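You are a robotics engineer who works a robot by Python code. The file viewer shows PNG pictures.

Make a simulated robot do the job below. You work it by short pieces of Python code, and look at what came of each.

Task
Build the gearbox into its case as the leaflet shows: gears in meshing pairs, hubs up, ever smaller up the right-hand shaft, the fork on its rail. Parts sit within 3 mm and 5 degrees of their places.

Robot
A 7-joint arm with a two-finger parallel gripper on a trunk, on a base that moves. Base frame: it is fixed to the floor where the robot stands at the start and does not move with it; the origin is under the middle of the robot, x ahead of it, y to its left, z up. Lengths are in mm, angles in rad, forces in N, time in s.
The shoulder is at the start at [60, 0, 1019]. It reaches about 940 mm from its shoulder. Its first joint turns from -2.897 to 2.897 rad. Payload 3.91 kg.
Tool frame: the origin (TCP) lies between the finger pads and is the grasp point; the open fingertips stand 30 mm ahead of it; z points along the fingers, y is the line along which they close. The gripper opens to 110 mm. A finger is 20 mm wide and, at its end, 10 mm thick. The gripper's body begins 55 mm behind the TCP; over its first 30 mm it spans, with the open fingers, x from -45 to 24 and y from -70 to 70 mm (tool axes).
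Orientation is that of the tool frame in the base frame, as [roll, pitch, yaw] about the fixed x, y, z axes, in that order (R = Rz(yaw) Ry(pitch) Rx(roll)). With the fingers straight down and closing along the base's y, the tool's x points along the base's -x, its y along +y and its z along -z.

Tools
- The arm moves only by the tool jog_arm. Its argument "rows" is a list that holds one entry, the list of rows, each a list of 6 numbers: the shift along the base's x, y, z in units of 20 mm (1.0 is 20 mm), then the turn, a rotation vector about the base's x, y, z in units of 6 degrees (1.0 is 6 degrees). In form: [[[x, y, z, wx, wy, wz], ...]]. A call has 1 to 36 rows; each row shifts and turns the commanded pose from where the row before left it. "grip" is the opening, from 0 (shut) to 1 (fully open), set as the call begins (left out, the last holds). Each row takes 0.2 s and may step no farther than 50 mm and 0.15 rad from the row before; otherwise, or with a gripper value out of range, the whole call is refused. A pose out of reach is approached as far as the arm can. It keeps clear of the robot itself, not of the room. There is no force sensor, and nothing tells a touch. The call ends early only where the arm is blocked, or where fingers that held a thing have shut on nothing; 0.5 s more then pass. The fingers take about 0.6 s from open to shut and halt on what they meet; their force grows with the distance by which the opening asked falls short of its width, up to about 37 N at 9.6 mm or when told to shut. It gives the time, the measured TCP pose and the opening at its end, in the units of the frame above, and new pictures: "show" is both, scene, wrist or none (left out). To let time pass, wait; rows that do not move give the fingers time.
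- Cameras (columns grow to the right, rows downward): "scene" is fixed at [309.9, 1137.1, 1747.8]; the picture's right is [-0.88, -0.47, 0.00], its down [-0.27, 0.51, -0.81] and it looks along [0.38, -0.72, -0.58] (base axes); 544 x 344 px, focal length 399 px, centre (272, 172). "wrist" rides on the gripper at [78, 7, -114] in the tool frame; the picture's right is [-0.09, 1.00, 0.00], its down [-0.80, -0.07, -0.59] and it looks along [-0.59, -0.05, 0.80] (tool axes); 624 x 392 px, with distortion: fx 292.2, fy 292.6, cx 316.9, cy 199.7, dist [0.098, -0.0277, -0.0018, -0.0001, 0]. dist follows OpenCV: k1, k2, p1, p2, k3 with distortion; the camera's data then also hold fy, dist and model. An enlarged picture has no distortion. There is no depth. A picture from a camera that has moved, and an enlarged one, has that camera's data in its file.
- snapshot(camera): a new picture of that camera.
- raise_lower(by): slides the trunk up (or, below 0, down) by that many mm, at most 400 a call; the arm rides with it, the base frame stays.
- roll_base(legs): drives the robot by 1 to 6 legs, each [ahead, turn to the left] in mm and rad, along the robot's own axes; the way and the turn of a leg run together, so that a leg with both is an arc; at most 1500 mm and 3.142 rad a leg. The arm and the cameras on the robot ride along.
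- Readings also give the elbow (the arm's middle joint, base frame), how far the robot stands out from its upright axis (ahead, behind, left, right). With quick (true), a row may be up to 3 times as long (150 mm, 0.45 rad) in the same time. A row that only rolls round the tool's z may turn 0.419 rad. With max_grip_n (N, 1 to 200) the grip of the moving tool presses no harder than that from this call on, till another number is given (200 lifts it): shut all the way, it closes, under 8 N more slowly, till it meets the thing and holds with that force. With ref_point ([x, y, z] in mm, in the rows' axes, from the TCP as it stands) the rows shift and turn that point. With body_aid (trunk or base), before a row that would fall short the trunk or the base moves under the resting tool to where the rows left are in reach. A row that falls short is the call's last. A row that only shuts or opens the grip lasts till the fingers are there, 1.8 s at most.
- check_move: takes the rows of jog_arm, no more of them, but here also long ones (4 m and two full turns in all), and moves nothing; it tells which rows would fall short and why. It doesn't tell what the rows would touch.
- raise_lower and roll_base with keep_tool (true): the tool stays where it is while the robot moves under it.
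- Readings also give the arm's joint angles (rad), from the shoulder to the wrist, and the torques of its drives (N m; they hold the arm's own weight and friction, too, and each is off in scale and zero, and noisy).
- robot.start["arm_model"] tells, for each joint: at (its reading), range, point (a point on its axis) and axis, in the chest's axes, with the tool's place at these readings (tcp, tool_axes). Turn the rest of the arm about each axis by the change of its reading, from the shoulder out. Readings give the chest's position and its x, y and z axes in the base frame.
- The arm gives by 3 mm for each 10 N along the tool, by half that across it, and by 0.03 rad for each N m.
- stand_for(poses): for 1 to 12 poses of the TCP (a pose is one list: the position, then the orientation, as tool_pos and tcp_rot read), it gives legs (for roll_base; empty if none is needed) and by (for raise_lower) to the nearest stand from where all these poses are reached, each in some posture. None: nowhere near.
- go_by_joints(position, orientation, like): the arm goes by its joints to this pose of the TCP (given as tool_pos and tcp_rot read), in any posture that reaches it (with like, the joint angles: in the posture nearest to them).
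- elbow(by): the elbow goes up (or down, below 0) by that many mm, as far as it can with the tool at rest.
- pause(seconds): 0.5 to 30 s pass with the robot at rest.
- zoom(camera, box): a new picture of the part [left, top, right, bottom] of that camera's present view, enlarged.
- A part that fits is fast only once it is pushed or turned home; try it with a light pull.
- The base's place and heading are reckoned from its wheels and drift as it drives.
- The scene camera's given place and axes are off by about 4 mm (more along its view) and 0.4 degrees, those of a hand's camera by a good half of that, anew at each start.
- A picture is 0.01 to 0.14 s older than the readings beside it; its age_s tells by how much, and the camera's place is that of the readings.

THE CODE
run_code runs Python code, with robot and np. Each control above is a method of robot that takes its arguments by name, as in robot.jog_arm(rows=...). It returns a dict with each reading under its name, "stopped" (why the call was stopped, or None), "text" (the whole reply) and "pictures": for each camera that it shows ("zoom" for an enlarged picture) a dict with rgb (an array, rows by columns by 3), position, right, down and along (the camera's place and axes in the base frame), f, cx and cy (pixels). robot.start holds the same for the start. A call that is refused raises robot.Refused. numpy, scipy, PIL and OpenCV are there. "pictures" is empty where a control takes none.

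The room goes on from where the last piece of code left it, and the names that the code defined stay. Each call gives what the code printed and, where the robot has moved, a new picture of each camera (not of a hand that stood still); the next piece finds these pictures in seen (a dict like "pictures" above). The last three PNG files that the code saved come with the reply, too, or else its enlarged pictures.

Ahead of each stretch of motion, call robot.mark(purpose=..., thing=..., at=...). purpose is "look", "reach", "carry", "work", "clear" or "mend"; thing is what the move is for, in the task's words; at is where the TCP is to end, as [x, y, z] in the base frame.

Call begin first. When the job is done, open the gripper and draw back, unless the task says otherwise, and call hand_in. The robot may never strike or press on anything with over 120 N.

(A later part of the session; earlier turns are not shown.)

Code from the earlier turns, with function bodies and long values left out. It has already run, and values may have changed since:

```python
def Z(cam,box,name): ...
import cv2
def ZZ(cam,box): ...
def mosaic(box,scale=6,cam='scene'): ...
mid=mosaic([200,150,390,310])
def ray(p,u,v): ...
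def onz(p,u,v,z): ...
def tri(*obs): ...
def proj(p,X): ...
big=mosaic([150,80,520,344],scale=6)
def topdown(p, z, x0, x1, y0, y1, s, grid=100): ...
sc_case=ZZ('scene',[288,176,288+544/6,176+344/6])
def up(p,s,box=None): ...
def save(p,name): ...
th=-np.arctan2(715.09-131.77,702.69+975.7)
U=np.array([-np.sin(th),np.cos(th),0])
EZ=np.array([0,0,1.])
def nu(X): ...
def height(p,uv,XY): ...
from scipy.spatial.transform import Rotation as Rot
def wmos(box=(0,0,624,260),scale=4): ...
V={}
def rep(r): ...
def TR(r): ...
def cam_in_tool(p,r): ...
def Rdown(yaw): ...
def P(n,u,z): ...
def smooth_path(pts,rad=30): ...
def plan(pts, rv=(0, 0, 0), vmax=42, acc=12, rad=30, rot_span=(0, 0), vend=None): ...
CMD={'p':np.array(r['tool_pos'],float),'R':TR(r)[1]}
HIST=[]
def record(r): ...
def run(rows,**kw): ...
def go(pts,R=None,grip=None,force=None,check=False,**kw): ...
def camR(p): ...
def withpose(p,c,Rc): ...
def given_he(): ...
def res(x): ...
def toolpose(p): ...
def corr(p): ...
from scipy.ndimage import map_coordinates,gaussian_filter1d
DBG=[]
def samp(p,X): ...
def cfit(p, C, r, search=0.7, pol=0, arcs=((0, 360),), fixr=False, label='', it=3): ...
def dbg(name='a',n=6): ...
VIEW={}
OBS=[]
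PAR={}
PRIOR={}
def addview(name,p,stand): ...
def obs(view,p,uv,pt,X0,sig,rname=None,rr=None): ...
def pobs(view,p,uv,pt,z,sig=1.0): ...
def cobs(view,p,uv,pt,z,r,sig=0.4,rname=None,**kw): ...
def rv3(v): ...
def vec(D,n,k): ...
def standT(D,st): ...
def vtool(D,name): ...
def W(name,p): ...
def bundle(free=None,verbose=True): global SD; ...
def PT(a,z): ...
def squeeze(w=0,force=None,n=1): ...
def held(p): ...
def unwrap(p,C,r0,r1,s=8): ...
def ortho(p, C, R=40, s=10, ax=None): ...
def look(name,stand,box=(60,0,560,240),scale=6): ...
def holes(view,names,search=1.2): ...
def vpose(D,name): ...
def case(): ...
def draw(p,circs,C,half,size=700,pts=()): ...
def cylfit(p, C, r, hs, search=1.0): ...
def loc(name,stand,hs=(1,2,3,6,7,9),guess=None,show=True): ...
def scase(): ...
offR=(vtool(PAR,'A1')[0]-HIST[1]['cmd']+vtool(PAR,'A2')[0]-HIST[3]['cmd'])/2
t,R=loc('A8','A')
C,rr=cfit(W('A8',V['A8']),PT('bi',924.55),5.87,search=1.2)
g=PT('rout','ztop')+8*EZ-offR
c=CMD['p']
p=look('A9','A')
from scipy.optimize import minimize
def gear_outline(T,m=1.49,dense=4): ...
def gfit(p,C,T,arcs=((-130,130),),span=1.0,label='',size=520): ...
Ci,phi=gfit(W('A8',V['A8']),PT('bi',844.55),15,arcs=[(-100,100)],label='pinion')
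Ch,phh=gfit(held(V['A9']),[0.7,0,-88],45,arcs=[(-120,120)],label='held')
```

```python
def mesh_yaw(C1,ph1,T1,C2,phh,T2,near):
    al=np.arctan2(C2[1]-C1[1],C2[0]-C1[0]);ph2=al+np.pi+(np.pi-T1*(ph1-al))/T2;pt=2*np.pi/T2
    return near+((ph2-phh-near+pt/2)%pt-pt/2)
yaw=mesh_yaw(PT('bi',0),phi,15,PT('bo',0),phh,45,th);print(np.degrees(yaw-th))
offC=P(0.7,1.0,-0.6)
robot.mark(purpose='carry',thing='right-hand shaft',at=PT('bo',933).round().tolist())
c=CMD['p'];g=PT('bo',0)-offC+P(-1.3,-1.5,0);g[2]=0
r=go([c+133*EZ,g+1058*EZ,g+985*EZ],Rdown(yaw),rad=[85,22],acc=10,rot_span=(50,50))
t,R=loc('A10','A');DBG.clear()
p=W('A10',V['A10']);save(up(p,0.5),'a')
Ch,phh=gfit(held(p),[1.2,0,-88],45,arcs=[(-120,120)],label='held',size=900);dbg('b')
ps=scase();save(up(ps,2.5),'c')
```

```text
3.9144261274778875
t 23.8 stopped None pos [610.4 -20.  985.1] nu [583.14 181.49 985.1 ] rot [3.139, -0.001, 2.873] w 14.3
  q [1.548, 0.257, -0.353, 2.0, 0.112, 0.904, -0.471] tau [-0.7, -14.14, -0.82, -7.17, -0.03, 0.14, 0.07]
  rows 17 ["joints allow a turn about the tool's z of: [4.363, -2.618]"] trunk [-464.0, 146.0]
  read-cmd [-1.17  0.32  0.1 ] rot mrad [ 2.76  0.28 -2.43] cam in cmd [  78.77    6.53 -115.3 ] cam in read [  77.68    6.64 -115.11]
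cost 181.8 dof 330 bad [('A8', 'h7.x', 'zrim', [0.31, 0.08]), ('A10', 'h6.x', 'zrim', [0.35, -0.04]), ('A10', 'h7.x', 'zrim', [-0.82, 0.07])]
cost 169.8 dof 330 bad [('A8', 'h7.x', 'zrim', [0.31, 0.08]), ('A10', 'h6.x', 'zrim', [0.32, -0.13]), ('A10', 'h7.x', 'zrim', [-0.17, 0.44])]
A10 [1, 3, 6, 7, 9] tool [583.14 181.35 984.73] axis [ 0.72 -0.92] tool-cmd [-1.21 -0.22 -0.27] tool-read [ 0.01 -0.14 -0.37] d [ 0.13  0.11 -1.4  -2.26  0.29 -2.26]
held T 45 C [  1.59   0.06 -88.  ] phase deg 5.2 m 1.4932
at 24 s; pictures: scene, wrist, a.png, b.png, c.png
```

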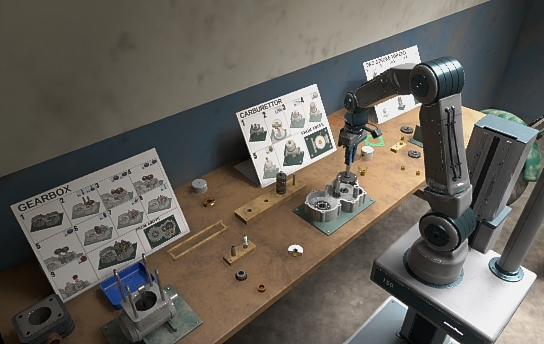

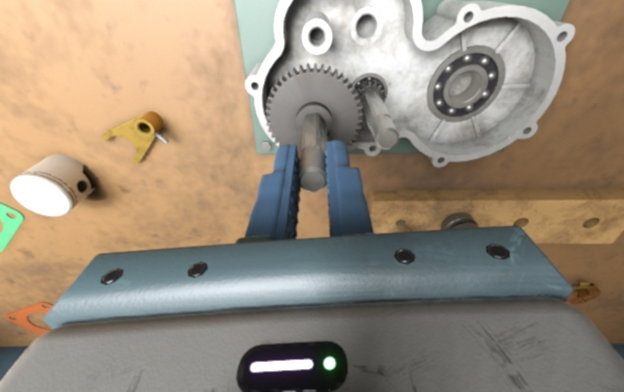

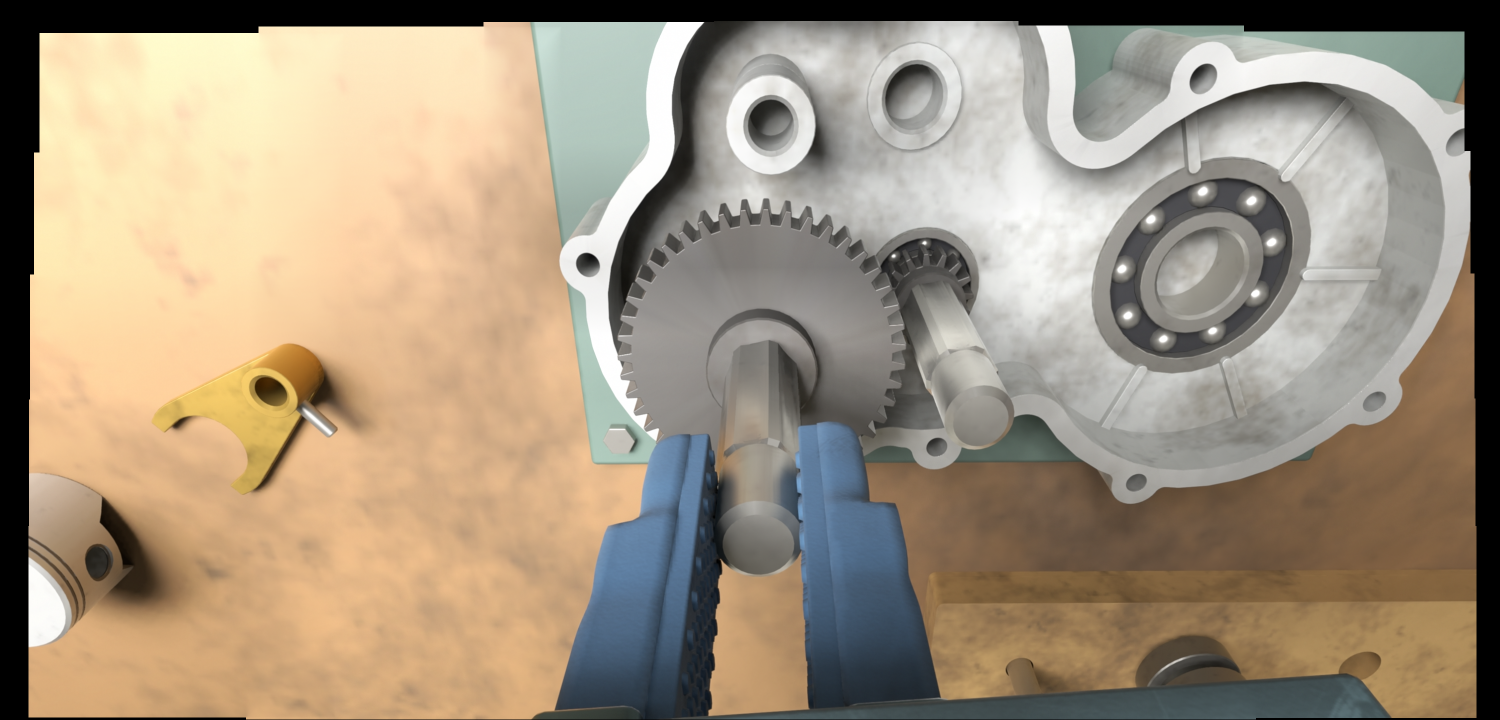

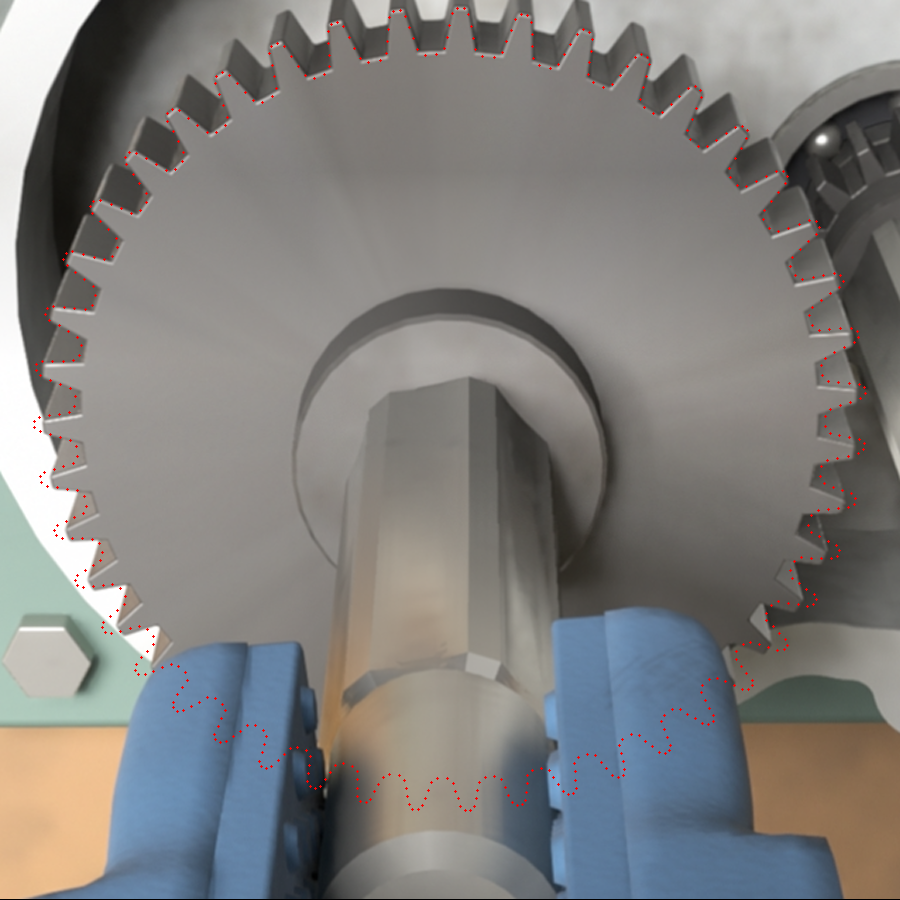

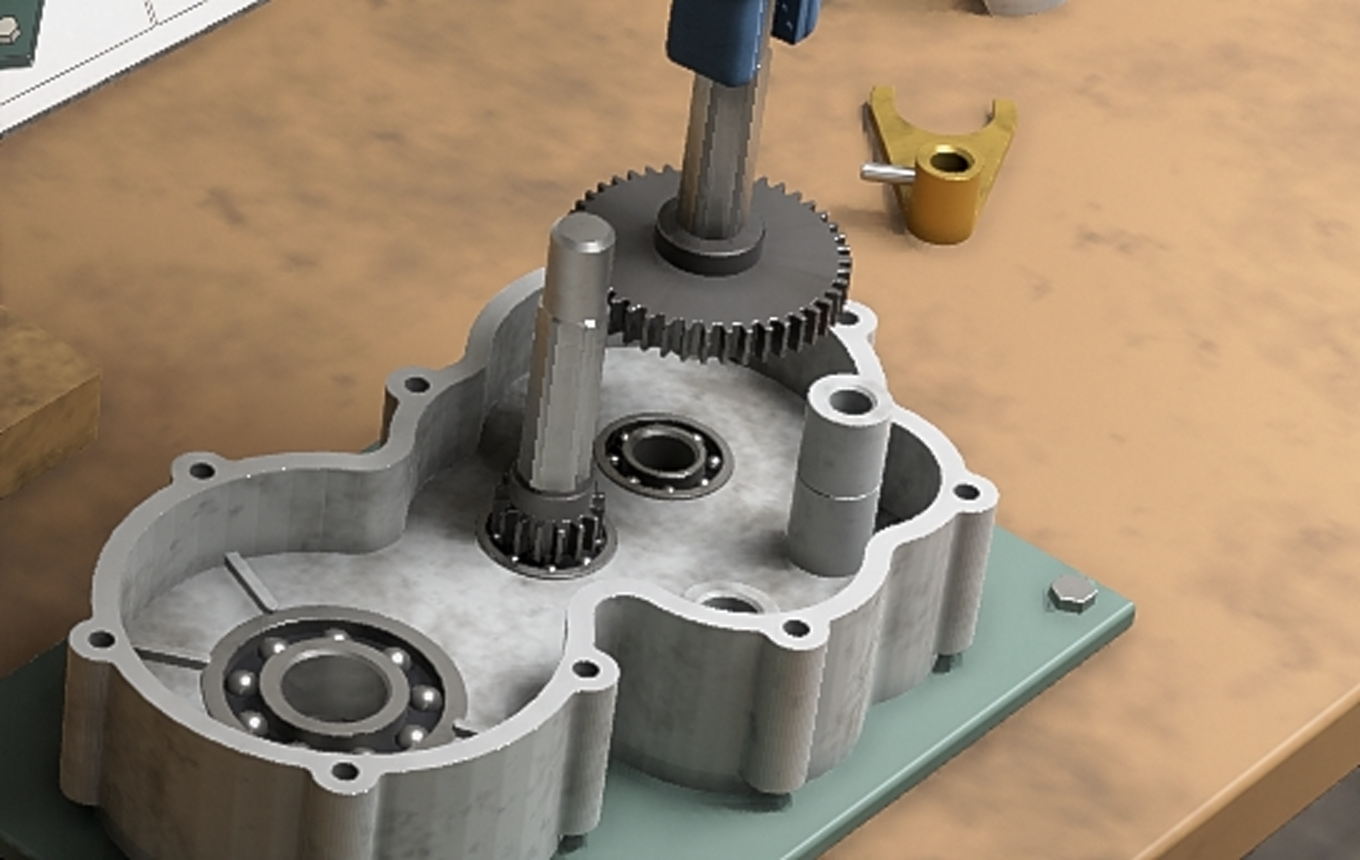

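```python
def holes(view,names,search=1.2):
    p=W(view,V[view]);ok=[]
    for h_ in names:
        nm='h%s'%h_
        C,rr=cobs(view,p,PT(nm,'zrim'),(nm,'zrim'),0,3.1,sig=0.7,pol=1,search=search)
        a=np.radians(np.arange(0,360,10));D=np.stack([np.cos(a),np.sin(a),0*a],1)
        con=samp(p,C+D*(rr+.6)).mean(1)-samp(p,C+D*(rr-.6)).mean(1)
        if abs(rr-3.12)>0.1 or (con>8).mean()<0.85:OBS.pop()
        else:ok.append(h_)
    return ok
def loc(name,stand,hs=(1,2,3,4,5,6,7,8,9),new=True,search=2.2):
    if new:look(name,stand)
    p=W(name,V[name]);H,Wd=p['rgb'].shape[:2];use=[]
    for h_ in hs:
        uv=proj(p,PT('h%s'%h_,'zrim'))
        if 100<uv[0]<Wd-100 and 95<uv[1]<H-60:use.append(h_)
    holes(name,use,search=search);bundle(free=lambda k:k.startswith('v'+name+'#'),verbose=False);DBG.clear()
    use=holes(name,use,search=0.6);bundle(free=lambda k:k.startswith('v'+name+'#'),verbose=False);DBG.clear()
    t,R=vtool(PAR,name);print(name,use,'tool',nu(t),'axis',nu(R[:,2])[:2]*1000,'tool-cmd',nu(t-VIEW[name]['cmd']),'d',vec(PAR,'v'+name,6))
    return t,R
OBS[:]=[o for o in OBS if not(o[0] in('A8','A10') and o[1][0]=='h7.x') and not(o[1][2] in('zbear','zseat'))]
t,R=loc('A10','A',new=False)
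for nm in ['A3','A4','A5']:
    p=W(nm,V[nm]);cobs(nm,p,PT('bo',834.4),('bo','zring'),0,10.2,sig=0.7,pol=-1,search=.7,rname='Rring')
cobs('A3',W('A3',V['A3']),PT('bi',834.4),('bi','zring'),0,10.2,sig=1,pol=-1,search=.7,arcs=[(-90,90)],rname='Rring')
for k in('bi','bo'):cobs('scene',W('scene',sc_case),PT(k,834.4),(k,'zring'),0,10.2,sig=0.4,pol=-1,search=.8)
for nm in ['A3','A5','A10']:
    p=W(nm,V[nm]);cobs(nm,p,PT('bd',833.5),('bd','zseat'),0,8.7,sig=0.7,pol=1,search=.5)
    cobs(nm,p,PT('bb','zboss'),('bb','zboss'),0,6.1,sig=0.7,pol=1,search=.4)
cobs('A10',p,PT('bi',924.55),('si','zstop'),0,5.87,sig=0.7,search=.8,rname='Rtop')
pobs('scene',up(ps,2.5),(583,231),('si','zstop'),924.5,1.5)
PRIOR['zseat']=(834,3)
print(cfit(held(p),[1,0,-81],12.7,search=0.8,arcs=[(-130,130)]));dbg()
bundle()
def case():
    for k,z in [('bi','zring'),('bo','zring'),('bd','zseat'),('bb','zboss')]:print(k,nu(PT(k,z)))
case();print(nu(PT('si','zstop')));t,R=vtool(PAR,'A10');print(nu(t),nu(R[:,2])*1000)
```

```text
cost 135.9 dof 306 bad []
cost 136.1 dof 306 bad []
A10 [1, 3, 6, 8, 9] tool [583.23 181.33 984.36] axis [0.36 0.22] tool-cmd [-1.12 -0.24 -0.64] d [ 0.2   0.07 -1.78 -1.07  0.26 -2.3 ]
(array([  0.76,   0.08, -81.  ]), np.float64(12.60235714847191))
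cost 139.1 dof 180 bad []
he [ 0.97  1.92  0.43 -2.36 -2.58  2.6 ] +- [0.3  0.2  0.43 0.98 1.2  1.18]
scene [ 4.53 -2.53 -2.18  0.03  3.44 -3.36]
A7 [ 0.12 -0.4  -1.36 -0.31 -0.26 -0.45]
A8 [-0.13 -0.12 -0.16 -0.4  -0.28  1.17]
A9 [0. 0. 0. 0. 0. 0.]
A10 [-0.05 -0.   -1.22 -0.79 -0.19 -2.06]
stand S [ -2.41  -4.84  -0.01  -0.17   0.22 -16.12]
{'ztop': (914.26, 0.59), 'zdtop': (913.89, 0.6), 'zrail': (876.11, 0.94), 'zrhub': (840.6, 0.77), 'zrb': (824.55, 0.7), 'zrim': (858.49, 0.56), 'zpb': (812.3, 0.7), 'zhubT': (819.0, 2.75), 'znut': (816.94, 2.45), 'zcb': (812.22, 2.81), 'Rtop': (5.99, 0.04), 'zseat': (834.66, 0.81), 'zboss': (878.96, 0.63), 'Rboss': (9.85, 0.05), 'zring': (834.54, 0.66), 'Rring': (10.11, 0.06), 'zstop': (923.98, 0.66)}
bi [587.25 228.75 834.54]
bo [586.34 183.88 834.54]
bd [537.18 222.67 834.66]
bb [536.37 184.68 878.96]
[587.94 228.64 923.98]
[583.01 181.19 984.91] [    0.7      0.63 -1000.  ]
at 24 s; pictures: a.png
```

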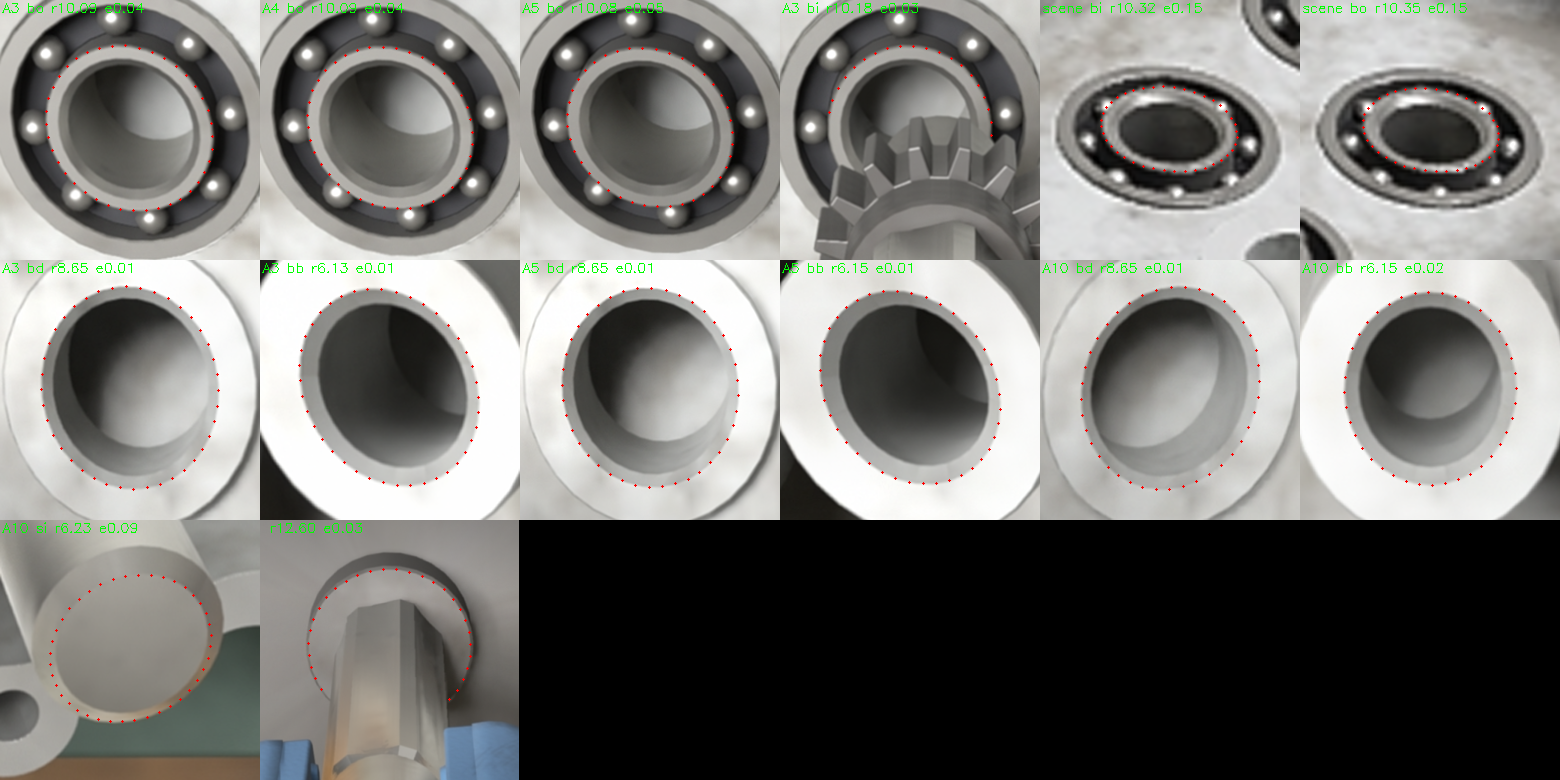

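```python
OBS[:]=[o for o in OBS if o[1][0]!='si.x'];bundle(verbose=False)
FL=np.diag([-1.,1,-1])
def hw(t,R,h):return t+R@FL@np.array(h,float)
t,R=vtool(PAR,'A10');stub=[0.8,0.1,-116.5]
d=PT('bo','zring')+2*EZ+P(-0.4,-0.3,0)-hw(t,R,stub);print(nu(d))
c=CMD['p']+d
r=go([c+18*EZ,c],rad=8,acc=8)
t,R=loc('A11','A');print('stub-bearing',nu(hw(t,R,stub)-PT('bo','zring')))
p=W('A11',V['A11'])
save(np.hstack([draw(p,[],PT('bi',852)-10*U,22,700),draw(scase(),[],PT('bi',852)-10*U,50,700)]),'a')
```

```text
cost 121.9 dof 178 bad []
[  2.08   2.14 -32.16]
t 25.0 stopped None pos [614.6 -18.8 953.2] nu [586.71 184.01 953.2 ] rot [3.139, -0.003, 2.873] w 14.3
  q [1.552, 0.312, -0.344, 2.03, 0.143, 0.824, -0.489] tau [0.25, -13.48, -0.84, -6.8, -0.01, -0.04, -0.11]
  rows 4 ["joints allow a turn about the tool's z of: [4.363, -2.793]"] trunk [-464.0, 146.0]
  read-cmd [0.36 0.19 0.36] rot mrad [ 3.29  2.21 -2.43] cam in cmd [  77.12    7.46 -113.86] cam in read [  77.77    7.3  -113.25]
cost 125.3 dof 350 bad []
cost 125.2 dof 350 bad []
A11 [1, 3, 6, 8, 9] tool [586.77 184.06 953.04] axis [-1.43  1.4 ] tool-cmd [0.34 0.34 0.2 ] d [ 0.23 -0.26  0.67 -0.17 -0.4  -0.2 ]
stub-bearing [1.03 0.56 2.18]
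at 25 s; pictures: scene, wrist, a.png
```

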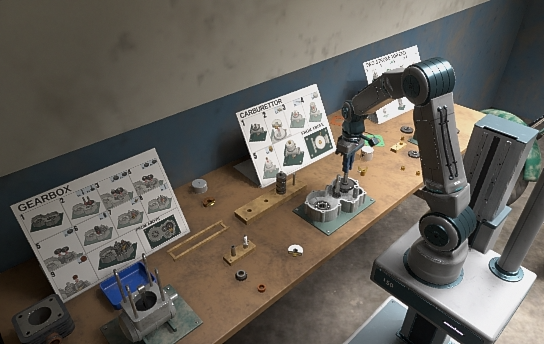

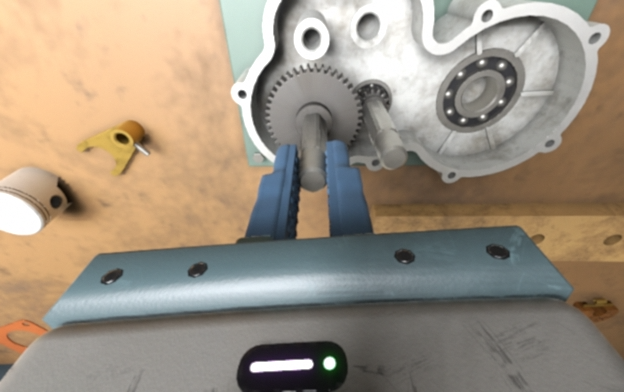

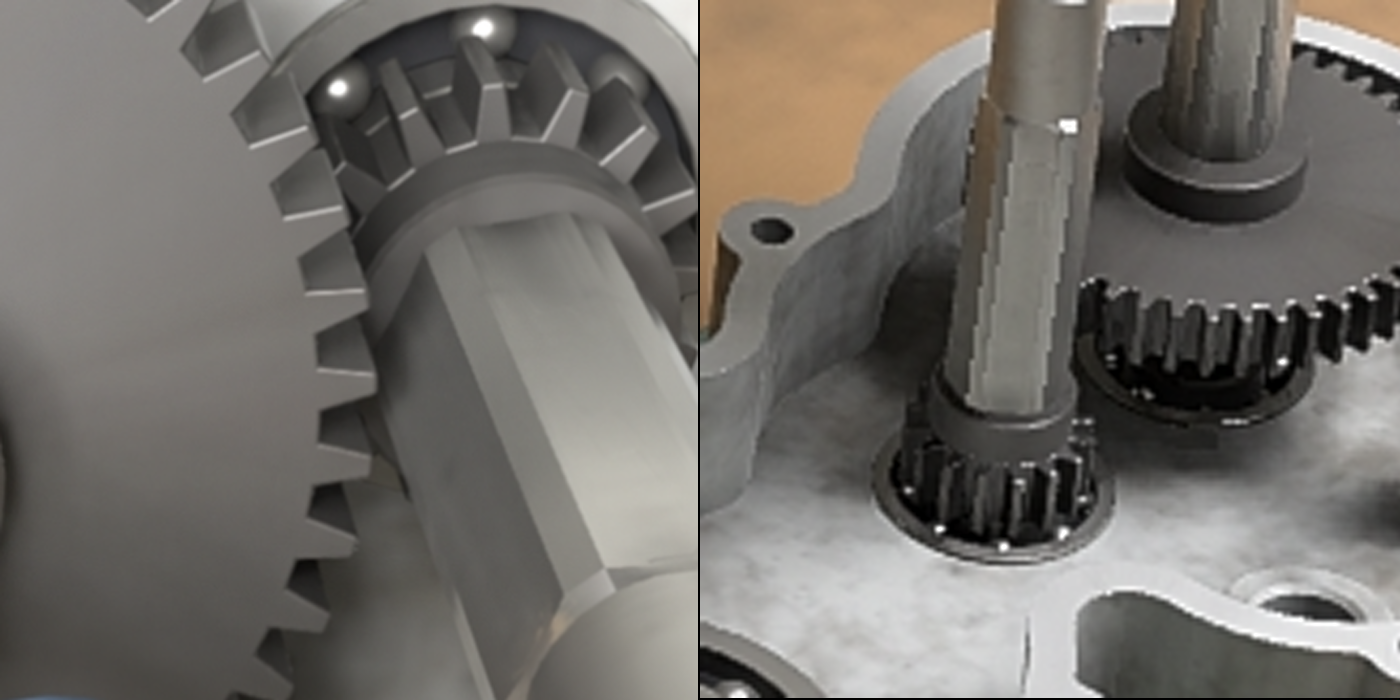

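```python
c=CMD['p']+P(-0.8,-0.8,0)
r=go([c-1.2*EZ,c-22.5*EZ],rad=1,acc=4,vmax=6)
t,R=loc('A12','A');print('stub-bearing',nu(hw(t,R,stub)-PT('bo','zring')),'top z',t[2]-8)
p=W('A12',V['A12']);print(cfit(held(p),[0.8,0,-81],12.6,search=0.8,arcs=[(-130,130)]));DBG.clear()
save(np.hstack([draw(p,[],PT('bi',845)-10*U,22,700),draw(scase(),[],PT('bi',852)-10*U,50,700)]),'a')
```

```text
t 26.4 stopped None pos [613.5 -18.6 932.7] nu [585.61 183.83 932.7 ] rot [3.139, -0.003, 2.873] w 14.3
  q [1.562, 0.349, -0.337, 2.051, 0.166, 0.77, -0.511] tau [-0.3, -13.68, -0.8, -6.0, 0.0, -0.26, 0.08]
  rows 6 ["joints allow a turn about the tool's z of: [4.363, -3.142]"] trunk [-464.0, 146.0]
  read-cmd [0.28 0.88 2.36] rot mrad [ 3.29  2.21 -2.43] cam in cmd [  76.7     6.74 -115.76] cam in read [  77.09    5.93 -113.15]
cost 128.9 dof 364 bad []
cost 128.8 dof 364 bad []
A12 [3, 6, 8, 9] tool [586.3  183.1  932.22] axis [-2.84  3.27] tool-cmd [0.66 0.19 1.88] d [ 0.37  0.    0.59  0.28 -0.94 -0.58]
stub-bearing [  0.39  -0.17 -18.64] top z 924.2241470030041
(array([  0.71,   0.33, -81.  ]), np.float64(12.780617634144827))
at 26 s; pictures: scene, wrist, a.png
```

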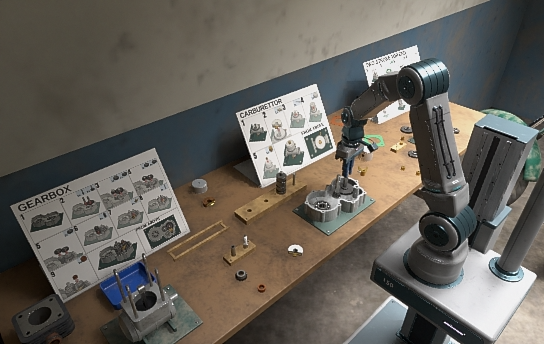

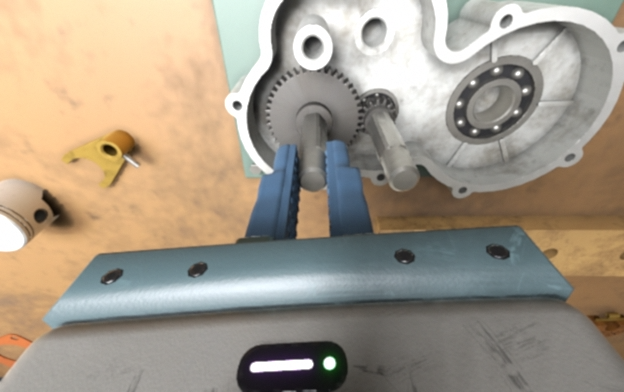

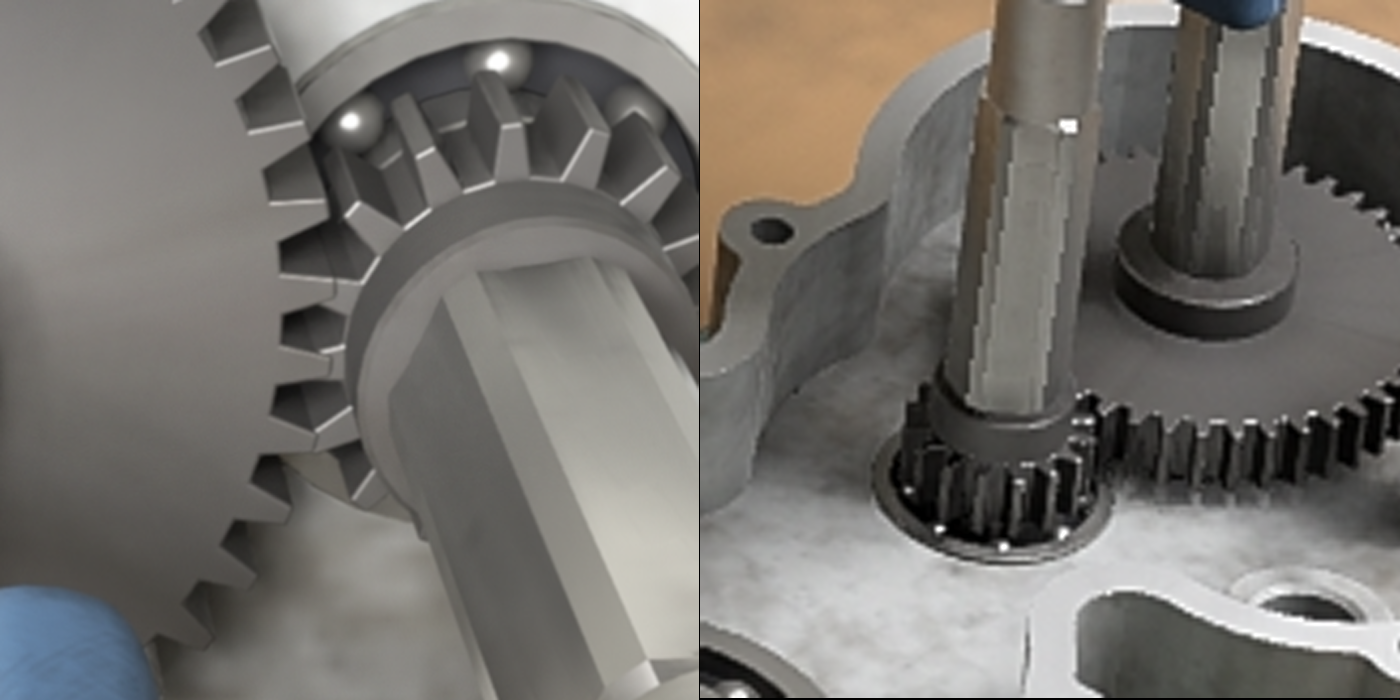

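```python
p=W('A10',V['A10']);hp=held(p)
a=unwrap(hp,np.array([0.8,0.1,-88]),28,38,12)
b=unwrap(W('A2',V['A2']),PT('rout',834),28,38,12)
c_=unwrap(W('A8',V['A8']),PT('bi',844.5),7,16,12)
d_=unwrap(W('A11',V['A11']),PT('bi',844.5),7,16,12)
im=np.ascontiguousarray(np.vstack([a,b,c_,d_]))
for x in range(0,1440,120):cv2.line(im,(x,0),(x,8),(255,0,0));cv2.putText(im,str(x//4),(x+2,18),0,.4,(255,0,0))
save(im,'a')
for k,(u_,row) in enumerate([(a,60),(b,60),(c_,52),(d_,52)]):
    s_=np.abs(np.gradient(u_[row-4:row+4].astype(float).mean((0,2))));F_=np.abs(np.fft.rfft(np.minimum(s_,np.percentile(s_,92))))
    lo,hi=(38,52) if k<2 else (11,20);print(dict(zip(range(lo,hi),F_[lo:hi].round().tolist())))
```

```text
{38: 96.0, 39: 387.0, 40: 268.0, 41: 558.0, 42: 94.0, 43: 160.0, 44: 778.0, 45: 879.0, 46: 312.0, 47: 217.0, 48: 210.0, 49: 115.0, 50: 236.0, 51: 405.0}
{38: 115.0, 39: 59.0, 40: 101.0, 41: 284.0, 42: 152.0, 43: 87.0, 44: 557.0, 45: 450.0, 46: 276.0, 47: 223.0, 48: 91.0, 49: 61.0, 50: 44.0, 51: 82.0}
{11: 141.0, 12: 106.0, 13: 74.0, 14: 352.0, 15: 219.0, 16: 408.0, 17: 161.0, 18: 90.0, 19: 134.0}
{11: 196.0, 12: 105.0, 13: 104.0, 14: 24.0, 15: 278.0, 16: 195.0, 17: 206.0, 18: 78.0, 19: 34.0}
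at 26 s; pictures: a.png
```

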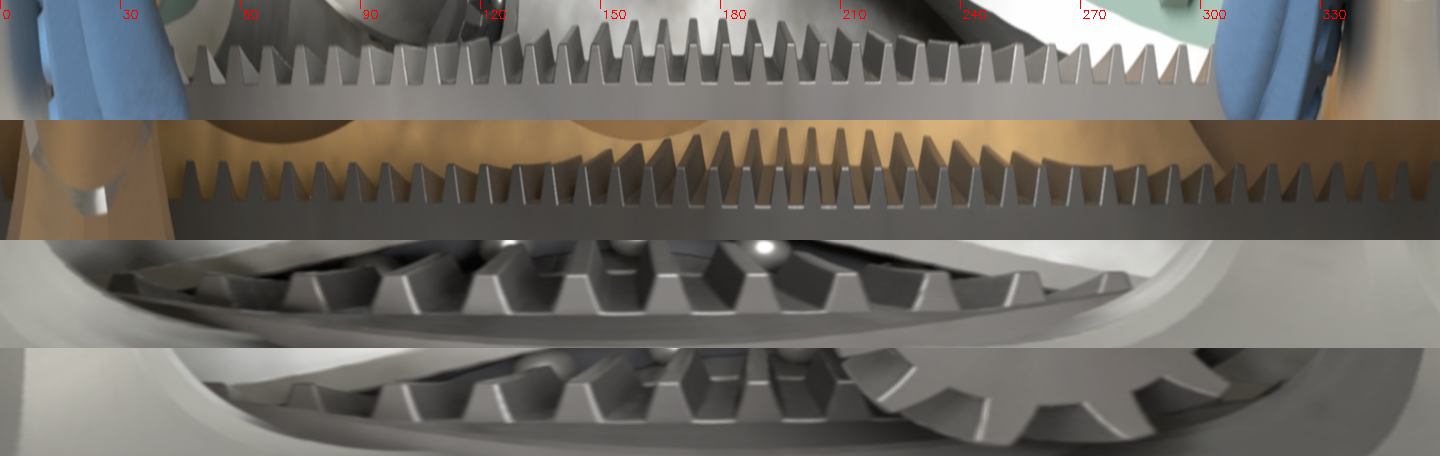

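```python
def gear_outline(T,m=1.493,dense=4):
    rp=m*T/2;ra=rp+1.3;rf=rp-1.9;pt=2*np.pi/T;at=0.11*pt*rp/ra;af=0.27*pt*rp/rf
    Pn=[];Nn=[]
    for k in range(T):
        c=[np.array([r_*np.cos(k*pt+a),r_*np.sin(k*pt+a),0]) for r_,a in[(rf,-af),(ra,-at),(ra,at),(rf,af),(rf,pt-af)]]
        for i,n_ in enumerate([dense,2,dense,2]):
            d=c[i+1]-c[i];nn=np.cross(d,EZ)/np.linalg.norm(d)
            for s in (np.arange(n_)+.5)/n_:Pn.append(c[i]+s*d);Nn.append(nn)
    return np.array(Pn),np.array(Nn)
p=W('A12',V['A12'])
Ci,phi=gfit(p,PT('bi',844.5),16,arcs=[(-20,100)],label='pinion',span=.7)
Co,pho=gfit(p,PT('bo',844.5),44,arcs=[(-120,120)],label='big',span=.7);dbg()
dy=mesh_yaw(Ci,phi,16,Co,pho,44,-0.05);print(np.degrees(dy))
robot.mark(purpose='work',thing='right-hand shaft',at=PT('bo',932).round().tolist())
r=run([[0,0,1.2/20,0,0,float(dy/np.radians(6))]])
z_=ZZ('wrist',[325,85,429,150]);save(up(z_,1.5),'b')
```

```text
pinion T 16 C [629.84  22.95 844.5 ] phase deg 8.25 m 1.506
big T 44 C [614.25 -19.17 844.5 ] phase deg 2.09 m 1.4938
-4.14078210139388
t 26.9 stopped None pos [613.7 -18.9 932.3] nu [585.89 183.62 932.3 ] rot [-3.139, 0.002, 2.806] w 14.3
  q [1.546, 0.349, -0.353, 2.054, 0.169, 0.764, -0.447] tau [0.59, -14.91, -1.42, -6.38, 0.08, -0.16, -0.07]
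  rows 1 ["joints allow a turn about the tool's z of: [4.363, -3.142]"] trunk [-464.0, 146.0]
  read-cmd [0.48 0.58 0.76] rot mrad [-3.11 -1.03  2.84] cam in cmd [  77.13    7.92 -113.76] cam in read [  77.14    7.14 -113.17]
at 27 s; pictures: scene, wrist, a.png, b.png
```

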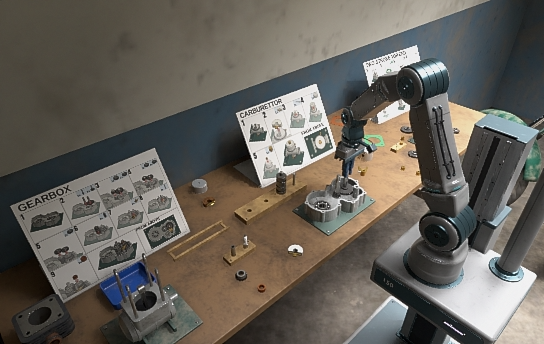

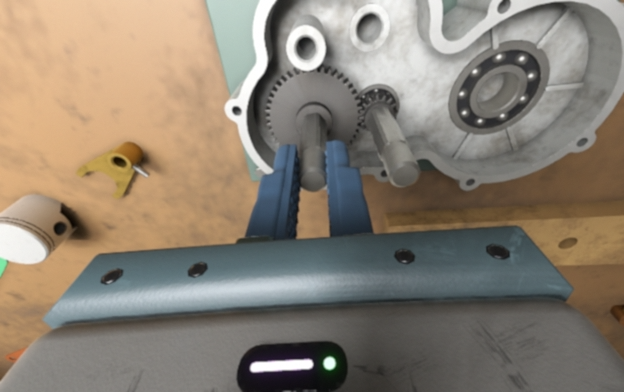

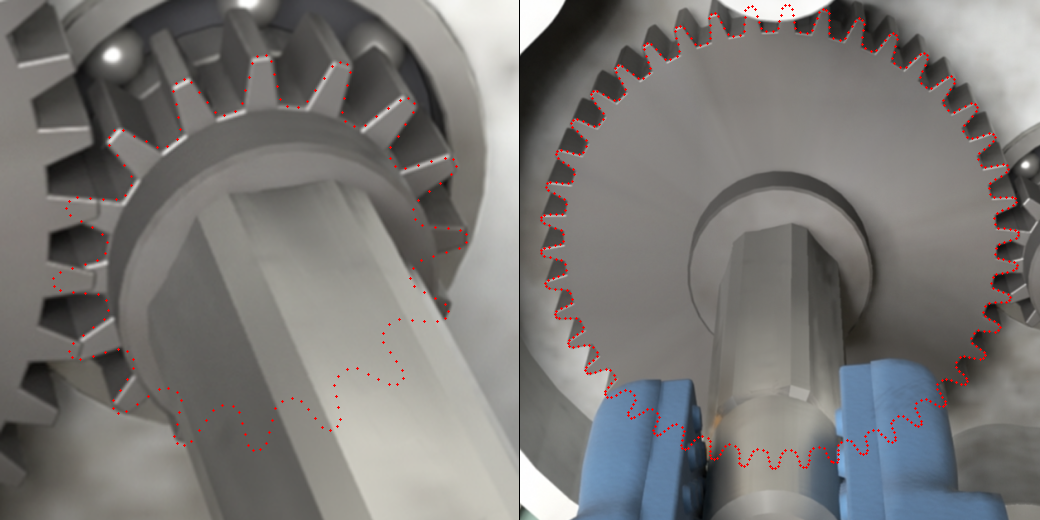

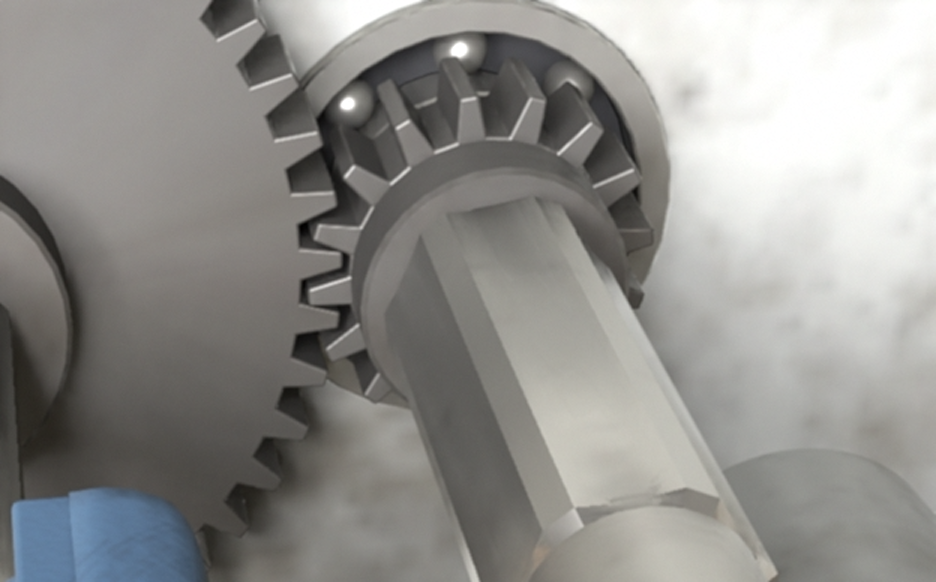

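```python
def szoom(X,half=45):
    s0=W('scene',robot.start['pictures']['scene']);uv=proj(s0,X);w,h=544/6,344/6
    l=float(np.clip(uv[0]-w/2,0,544-w));t=float(np.clip(uv[1]-h/2,0,344-h))
    return W('scene',ZZ('scene',[l,t,l+w,t+h]))
X=onz(W('scene',mid),247,739,819);print(nu(X))
sg20=szoom(X);C,rr=cfit(sg20,X,12.7,search=1.0);print(nu(C),rr);DBG.clear()
robot.mark(purpose='clear',thing='right-hand shaft',at=PT('bo',975).round().tolist())
r=squeeze(30)
t,R=loc('A13','A');p=W('A13',V['A13'])
print(nu(cfit(p,PT('bo',924.4),6.1,search=.7)[0]),nu(cfit(p,PT('bi',924.4),5.9,search=.7)[0]));dbg('b')
robot.mark(purpose='reach',thing='smallest gear',at=(C+25*EZ).round().tolist())
c=CMD['p'];g=np.r_[C[:2],0]
r=go([c+55*EZ,g+975*EZ-30*U,g+875*EZ],Rdown(th),rad=[35,90],grip=42)
p=look('A14','A');save(up(p,.5),'a')
```

```text
[562.82 702.53 819.  ]
[562.64 702.83 819.  ] 12.913712405951635
t 27.5 stopped None pos [613.8 -19.2 932.3] nu [586.09 183.37 932.3 ] rot [-3.139, 0.002, 2.806] w 30.2
  q [1.548, 0.349, -0.353, 2.053, 0.171, 0.764, -0.449] tau [-0.8, -13.86, -1.09, -5.31, -0.1, 0.06, 0.04]
  rows 1 ["joints allow a turn about the tool's z of: [4.363, -3.142]"] trunk [-464.0, 146.0]
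  read-cmd [0.58 0.28 0.76] rot mrad [-3.11 -1.03  2.84] cam in cmd [  76.9     7.58 -113.76] cam in read [  77.11    7.05 -113.17]
cost 133.5 dof 376 bad []
cost 133.5 dof 376 bad []
A13 [6, 7, 9] tool [586.15 183.37 932.04] axis [ 0.91 -0.63] tool-cmd [0.51 0.45 0.5 ] d [-0.14 -0.2   0.88  0.08 -0.46  0.37]
[586.43 183.46 924.4 ] [587.59 228.51 924.4 ]
t 31.5 stopped None pos [761.5 480.2 875.3] nu [561.65 703.58 875.3 ] rot [-3.139, 0.0, 2.806] w 42.7
  q [0.698, 0.688, -0.082, 1.628, 0.068, 0.829, 0.749] tau [0.45, -19.15, -0.04, -6.18, 0.09, 0.0, 0.0]
  rows 18 ["joints allow a turn about the tool's z of: [2.967, -4.538]"] trunk [-464.0, 146.0]
  read-cmd [-0.69  1.03  0.3 ] rot mrad [-2.45  0.85 -1.1 ] cam in cmd [  78.17    7.16 -113.6 ] cam in read [  77.19    6.04 -113.32]
at 32 s; pictures: scene, wrist, b.png, a.png
```

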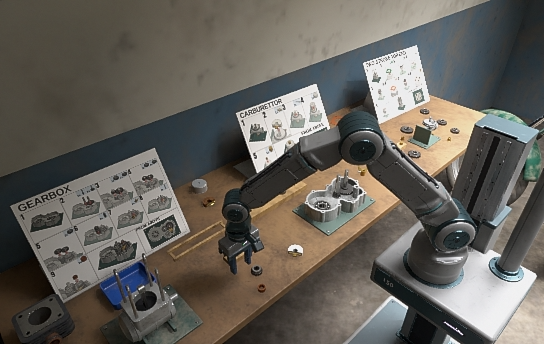

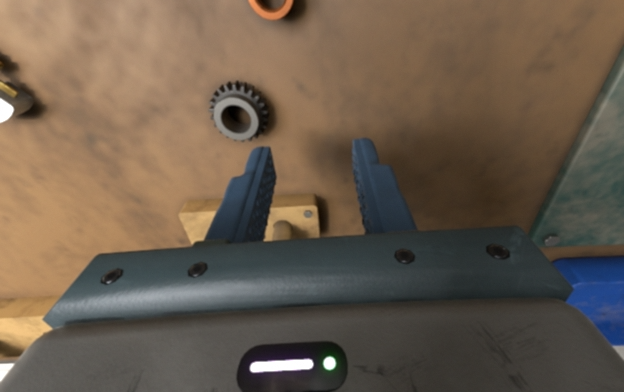

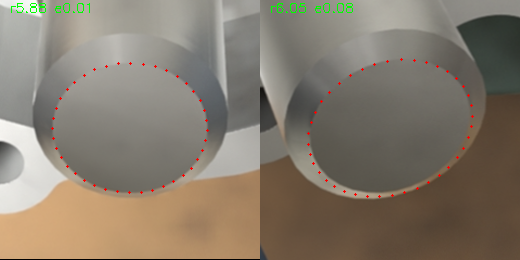

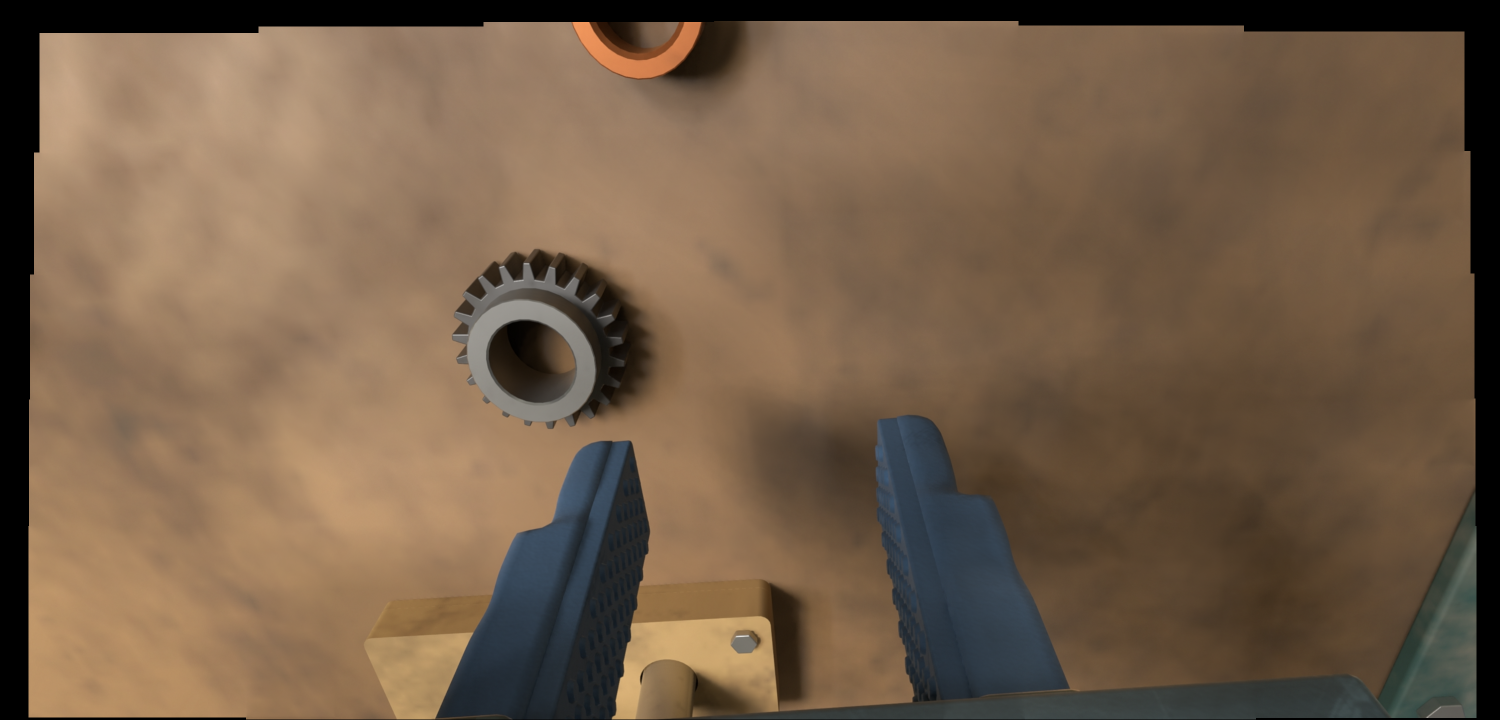

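```python
now=mosaic([150,80,520,344],scale=3);old=up(big,0.5)['rgb']
save(np.hstack([old[250:,:650],now['rgb'][250:,:650]]),'a')
p=W('A14',V['A14'])
C,rr=cobs('A14',p,(531*2,360*2),('g20','zhubT'),819,12.7,sig=.7,search=.8,pol=-1,rname='Rhub');print(nu(C),rr)
print(cfit(p,C,8.9,search=.6,pol=1))
s_=szoom(C);print(nu(cobs('scene',s_,C,('g20','zhubT'),819,12.7,sig=.6,search=2,pol=-1)[0]))
dbg('b');bundle()
C=PT('g20','zhubT');print(nu(C));p=W('A14',V['A14'])
save(np.hstack([ortho(p,C-6.6*EZ,22,16),draw(p,[(C,12.6),(C-6.6*EZ,12.9),(C-16.6*EZ,17)],C,22,704)]),'c')
```

```text
[546.   658.49 819.  ] 12.623047727748906
(array([731.91, 442.73, 819.  ]), np.float64(8.961703281949207))
[545.12 657.53 819.  ]
cost 132.3 dof 204 bad []
he [ 0.92  1.99  0.4  -2.43 -2.37  3.61] +- [0.29 0.18 0.43 0.92 1.13 0.98]
scene [ 4.83 -1.36 -2.59 -0.31  2.52 -3.99]
A11 [ 0.13 -0.22  0.44 -0.07 -0.2  -0.26]
A12 [ 0.29  0.05  0.35  0.3  -0.71 -0.64]
A13 [-0.23 -0.14  0.65  0.07 -0.26  0.28]
A14 [-0.33 -0.15 -0.02 -0.09  0.2  -0.08]
stand S [ -3.1   -4.51  -0.02  -0.24   0.21 -17.09]
{'ztop': (914.19, 0.56), 'zdtop': (913.75, 0.58), 'zrail': (875.91, 0.93), 'zrhub': (840.53, 0.72), 'zrb': (824.36, 0.65), 'zrim': (858.03, 0.51), 'zpb': (811.86, 0.64), 'zhubT': (818.56, 1.9), 'znut': (816.51, 1.88), 'zcb': (811.8, 2.04), 'Rtop': (5.94, 0.04), 'zseat': (834.15, 0.77), 'zboss': (878.43, 0.6), 'Rboss': (9.87, 0.05), 'zring': (834.02, 0.61), 'Rring': (10.13, 0.06), 'Rhub': (12.66, 0.17)}
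[545.84 658.11 818.56]
at 32 s; pictures: a.png, b.png, c.png
```

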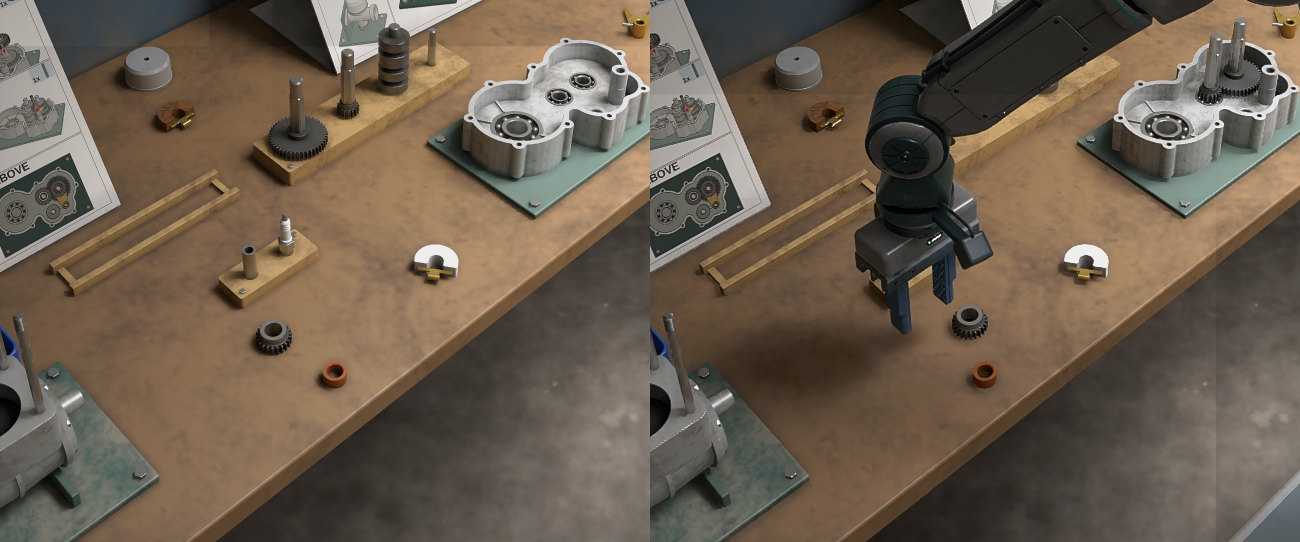

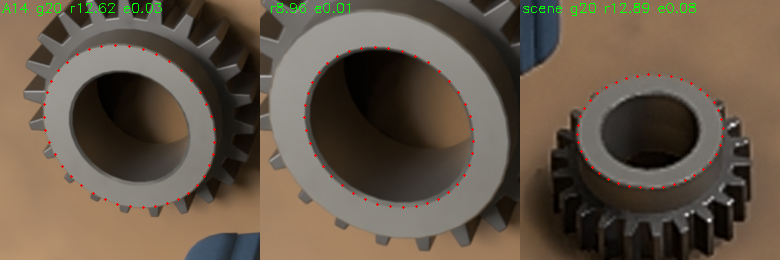

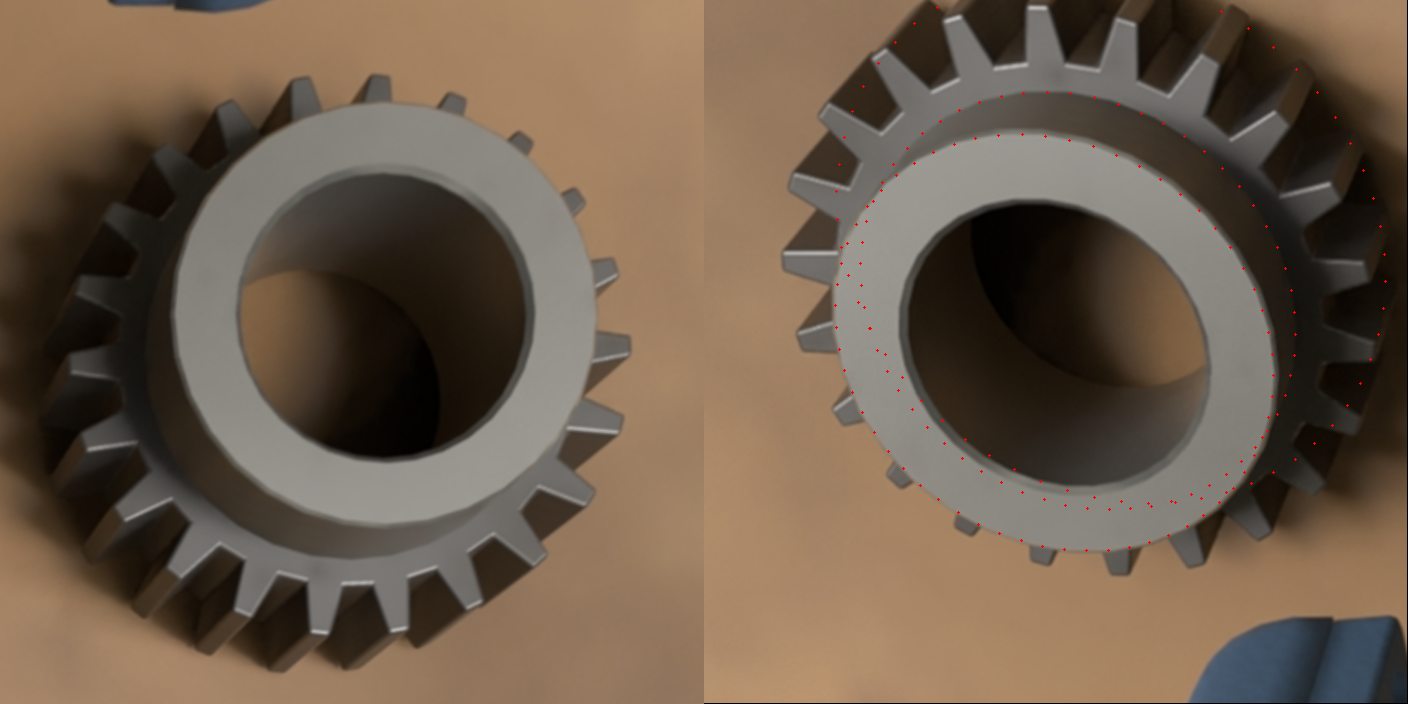

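```python
t,R=vtool(PAR,'A14');off=t-CMD['p'];print(nu(off))
g=C+(30-5.7)*EZ-off*0.5
robot.mark(purpose='reach',thing='smallest gear',at=g.round().tolist())
r=go([g+25*EZ,g],rad=18,acc=10)
p=look('A15','A',box=(200,60,430,230));hp=held(p)
c1,r1=cfit(hp,[0,0,-24.3],8.96,search=2,pol=1);print(c1,r1)
print(cfit(hp,c1,12.66,search=.6,pol=-1));dbg('b');save(p,'a')
```

```text
[-0.88 -0.12 -0.72]
t 33.1 stopped None pos [731.2 443.7 847.1] nu [545.02 659.15 847.1 ] rot [-3.141, 0.002, 2.806] w 42.6
  q [0.75, 0.649, -0.058, 1.806, 0.052, 0.686, 0.719] tau [-0.47, -14.37, -0.64, -3.51, -0.11, -0.08, 0.05]
  rows 6 ["joints allow a turn about the tool's z of: [3.142, -4.538]"] trunk [-464.0, 146.0]
  read-cmd [-0.88  1.34  3.88] rot mrad [-1.22 -1.69 -1.11] cam in cmd [  77.69    7.34 -117.88] cam in read [  76.2     6.21 -114.16]
[  1.94   0.96 -24.3 ] 8.809750643761678
(array([  2.04,   0.8 , -24.3 ]), np.float64(12.628358475996794))
at 33 s; pictures: scene, wrist, b.png, a.png
```

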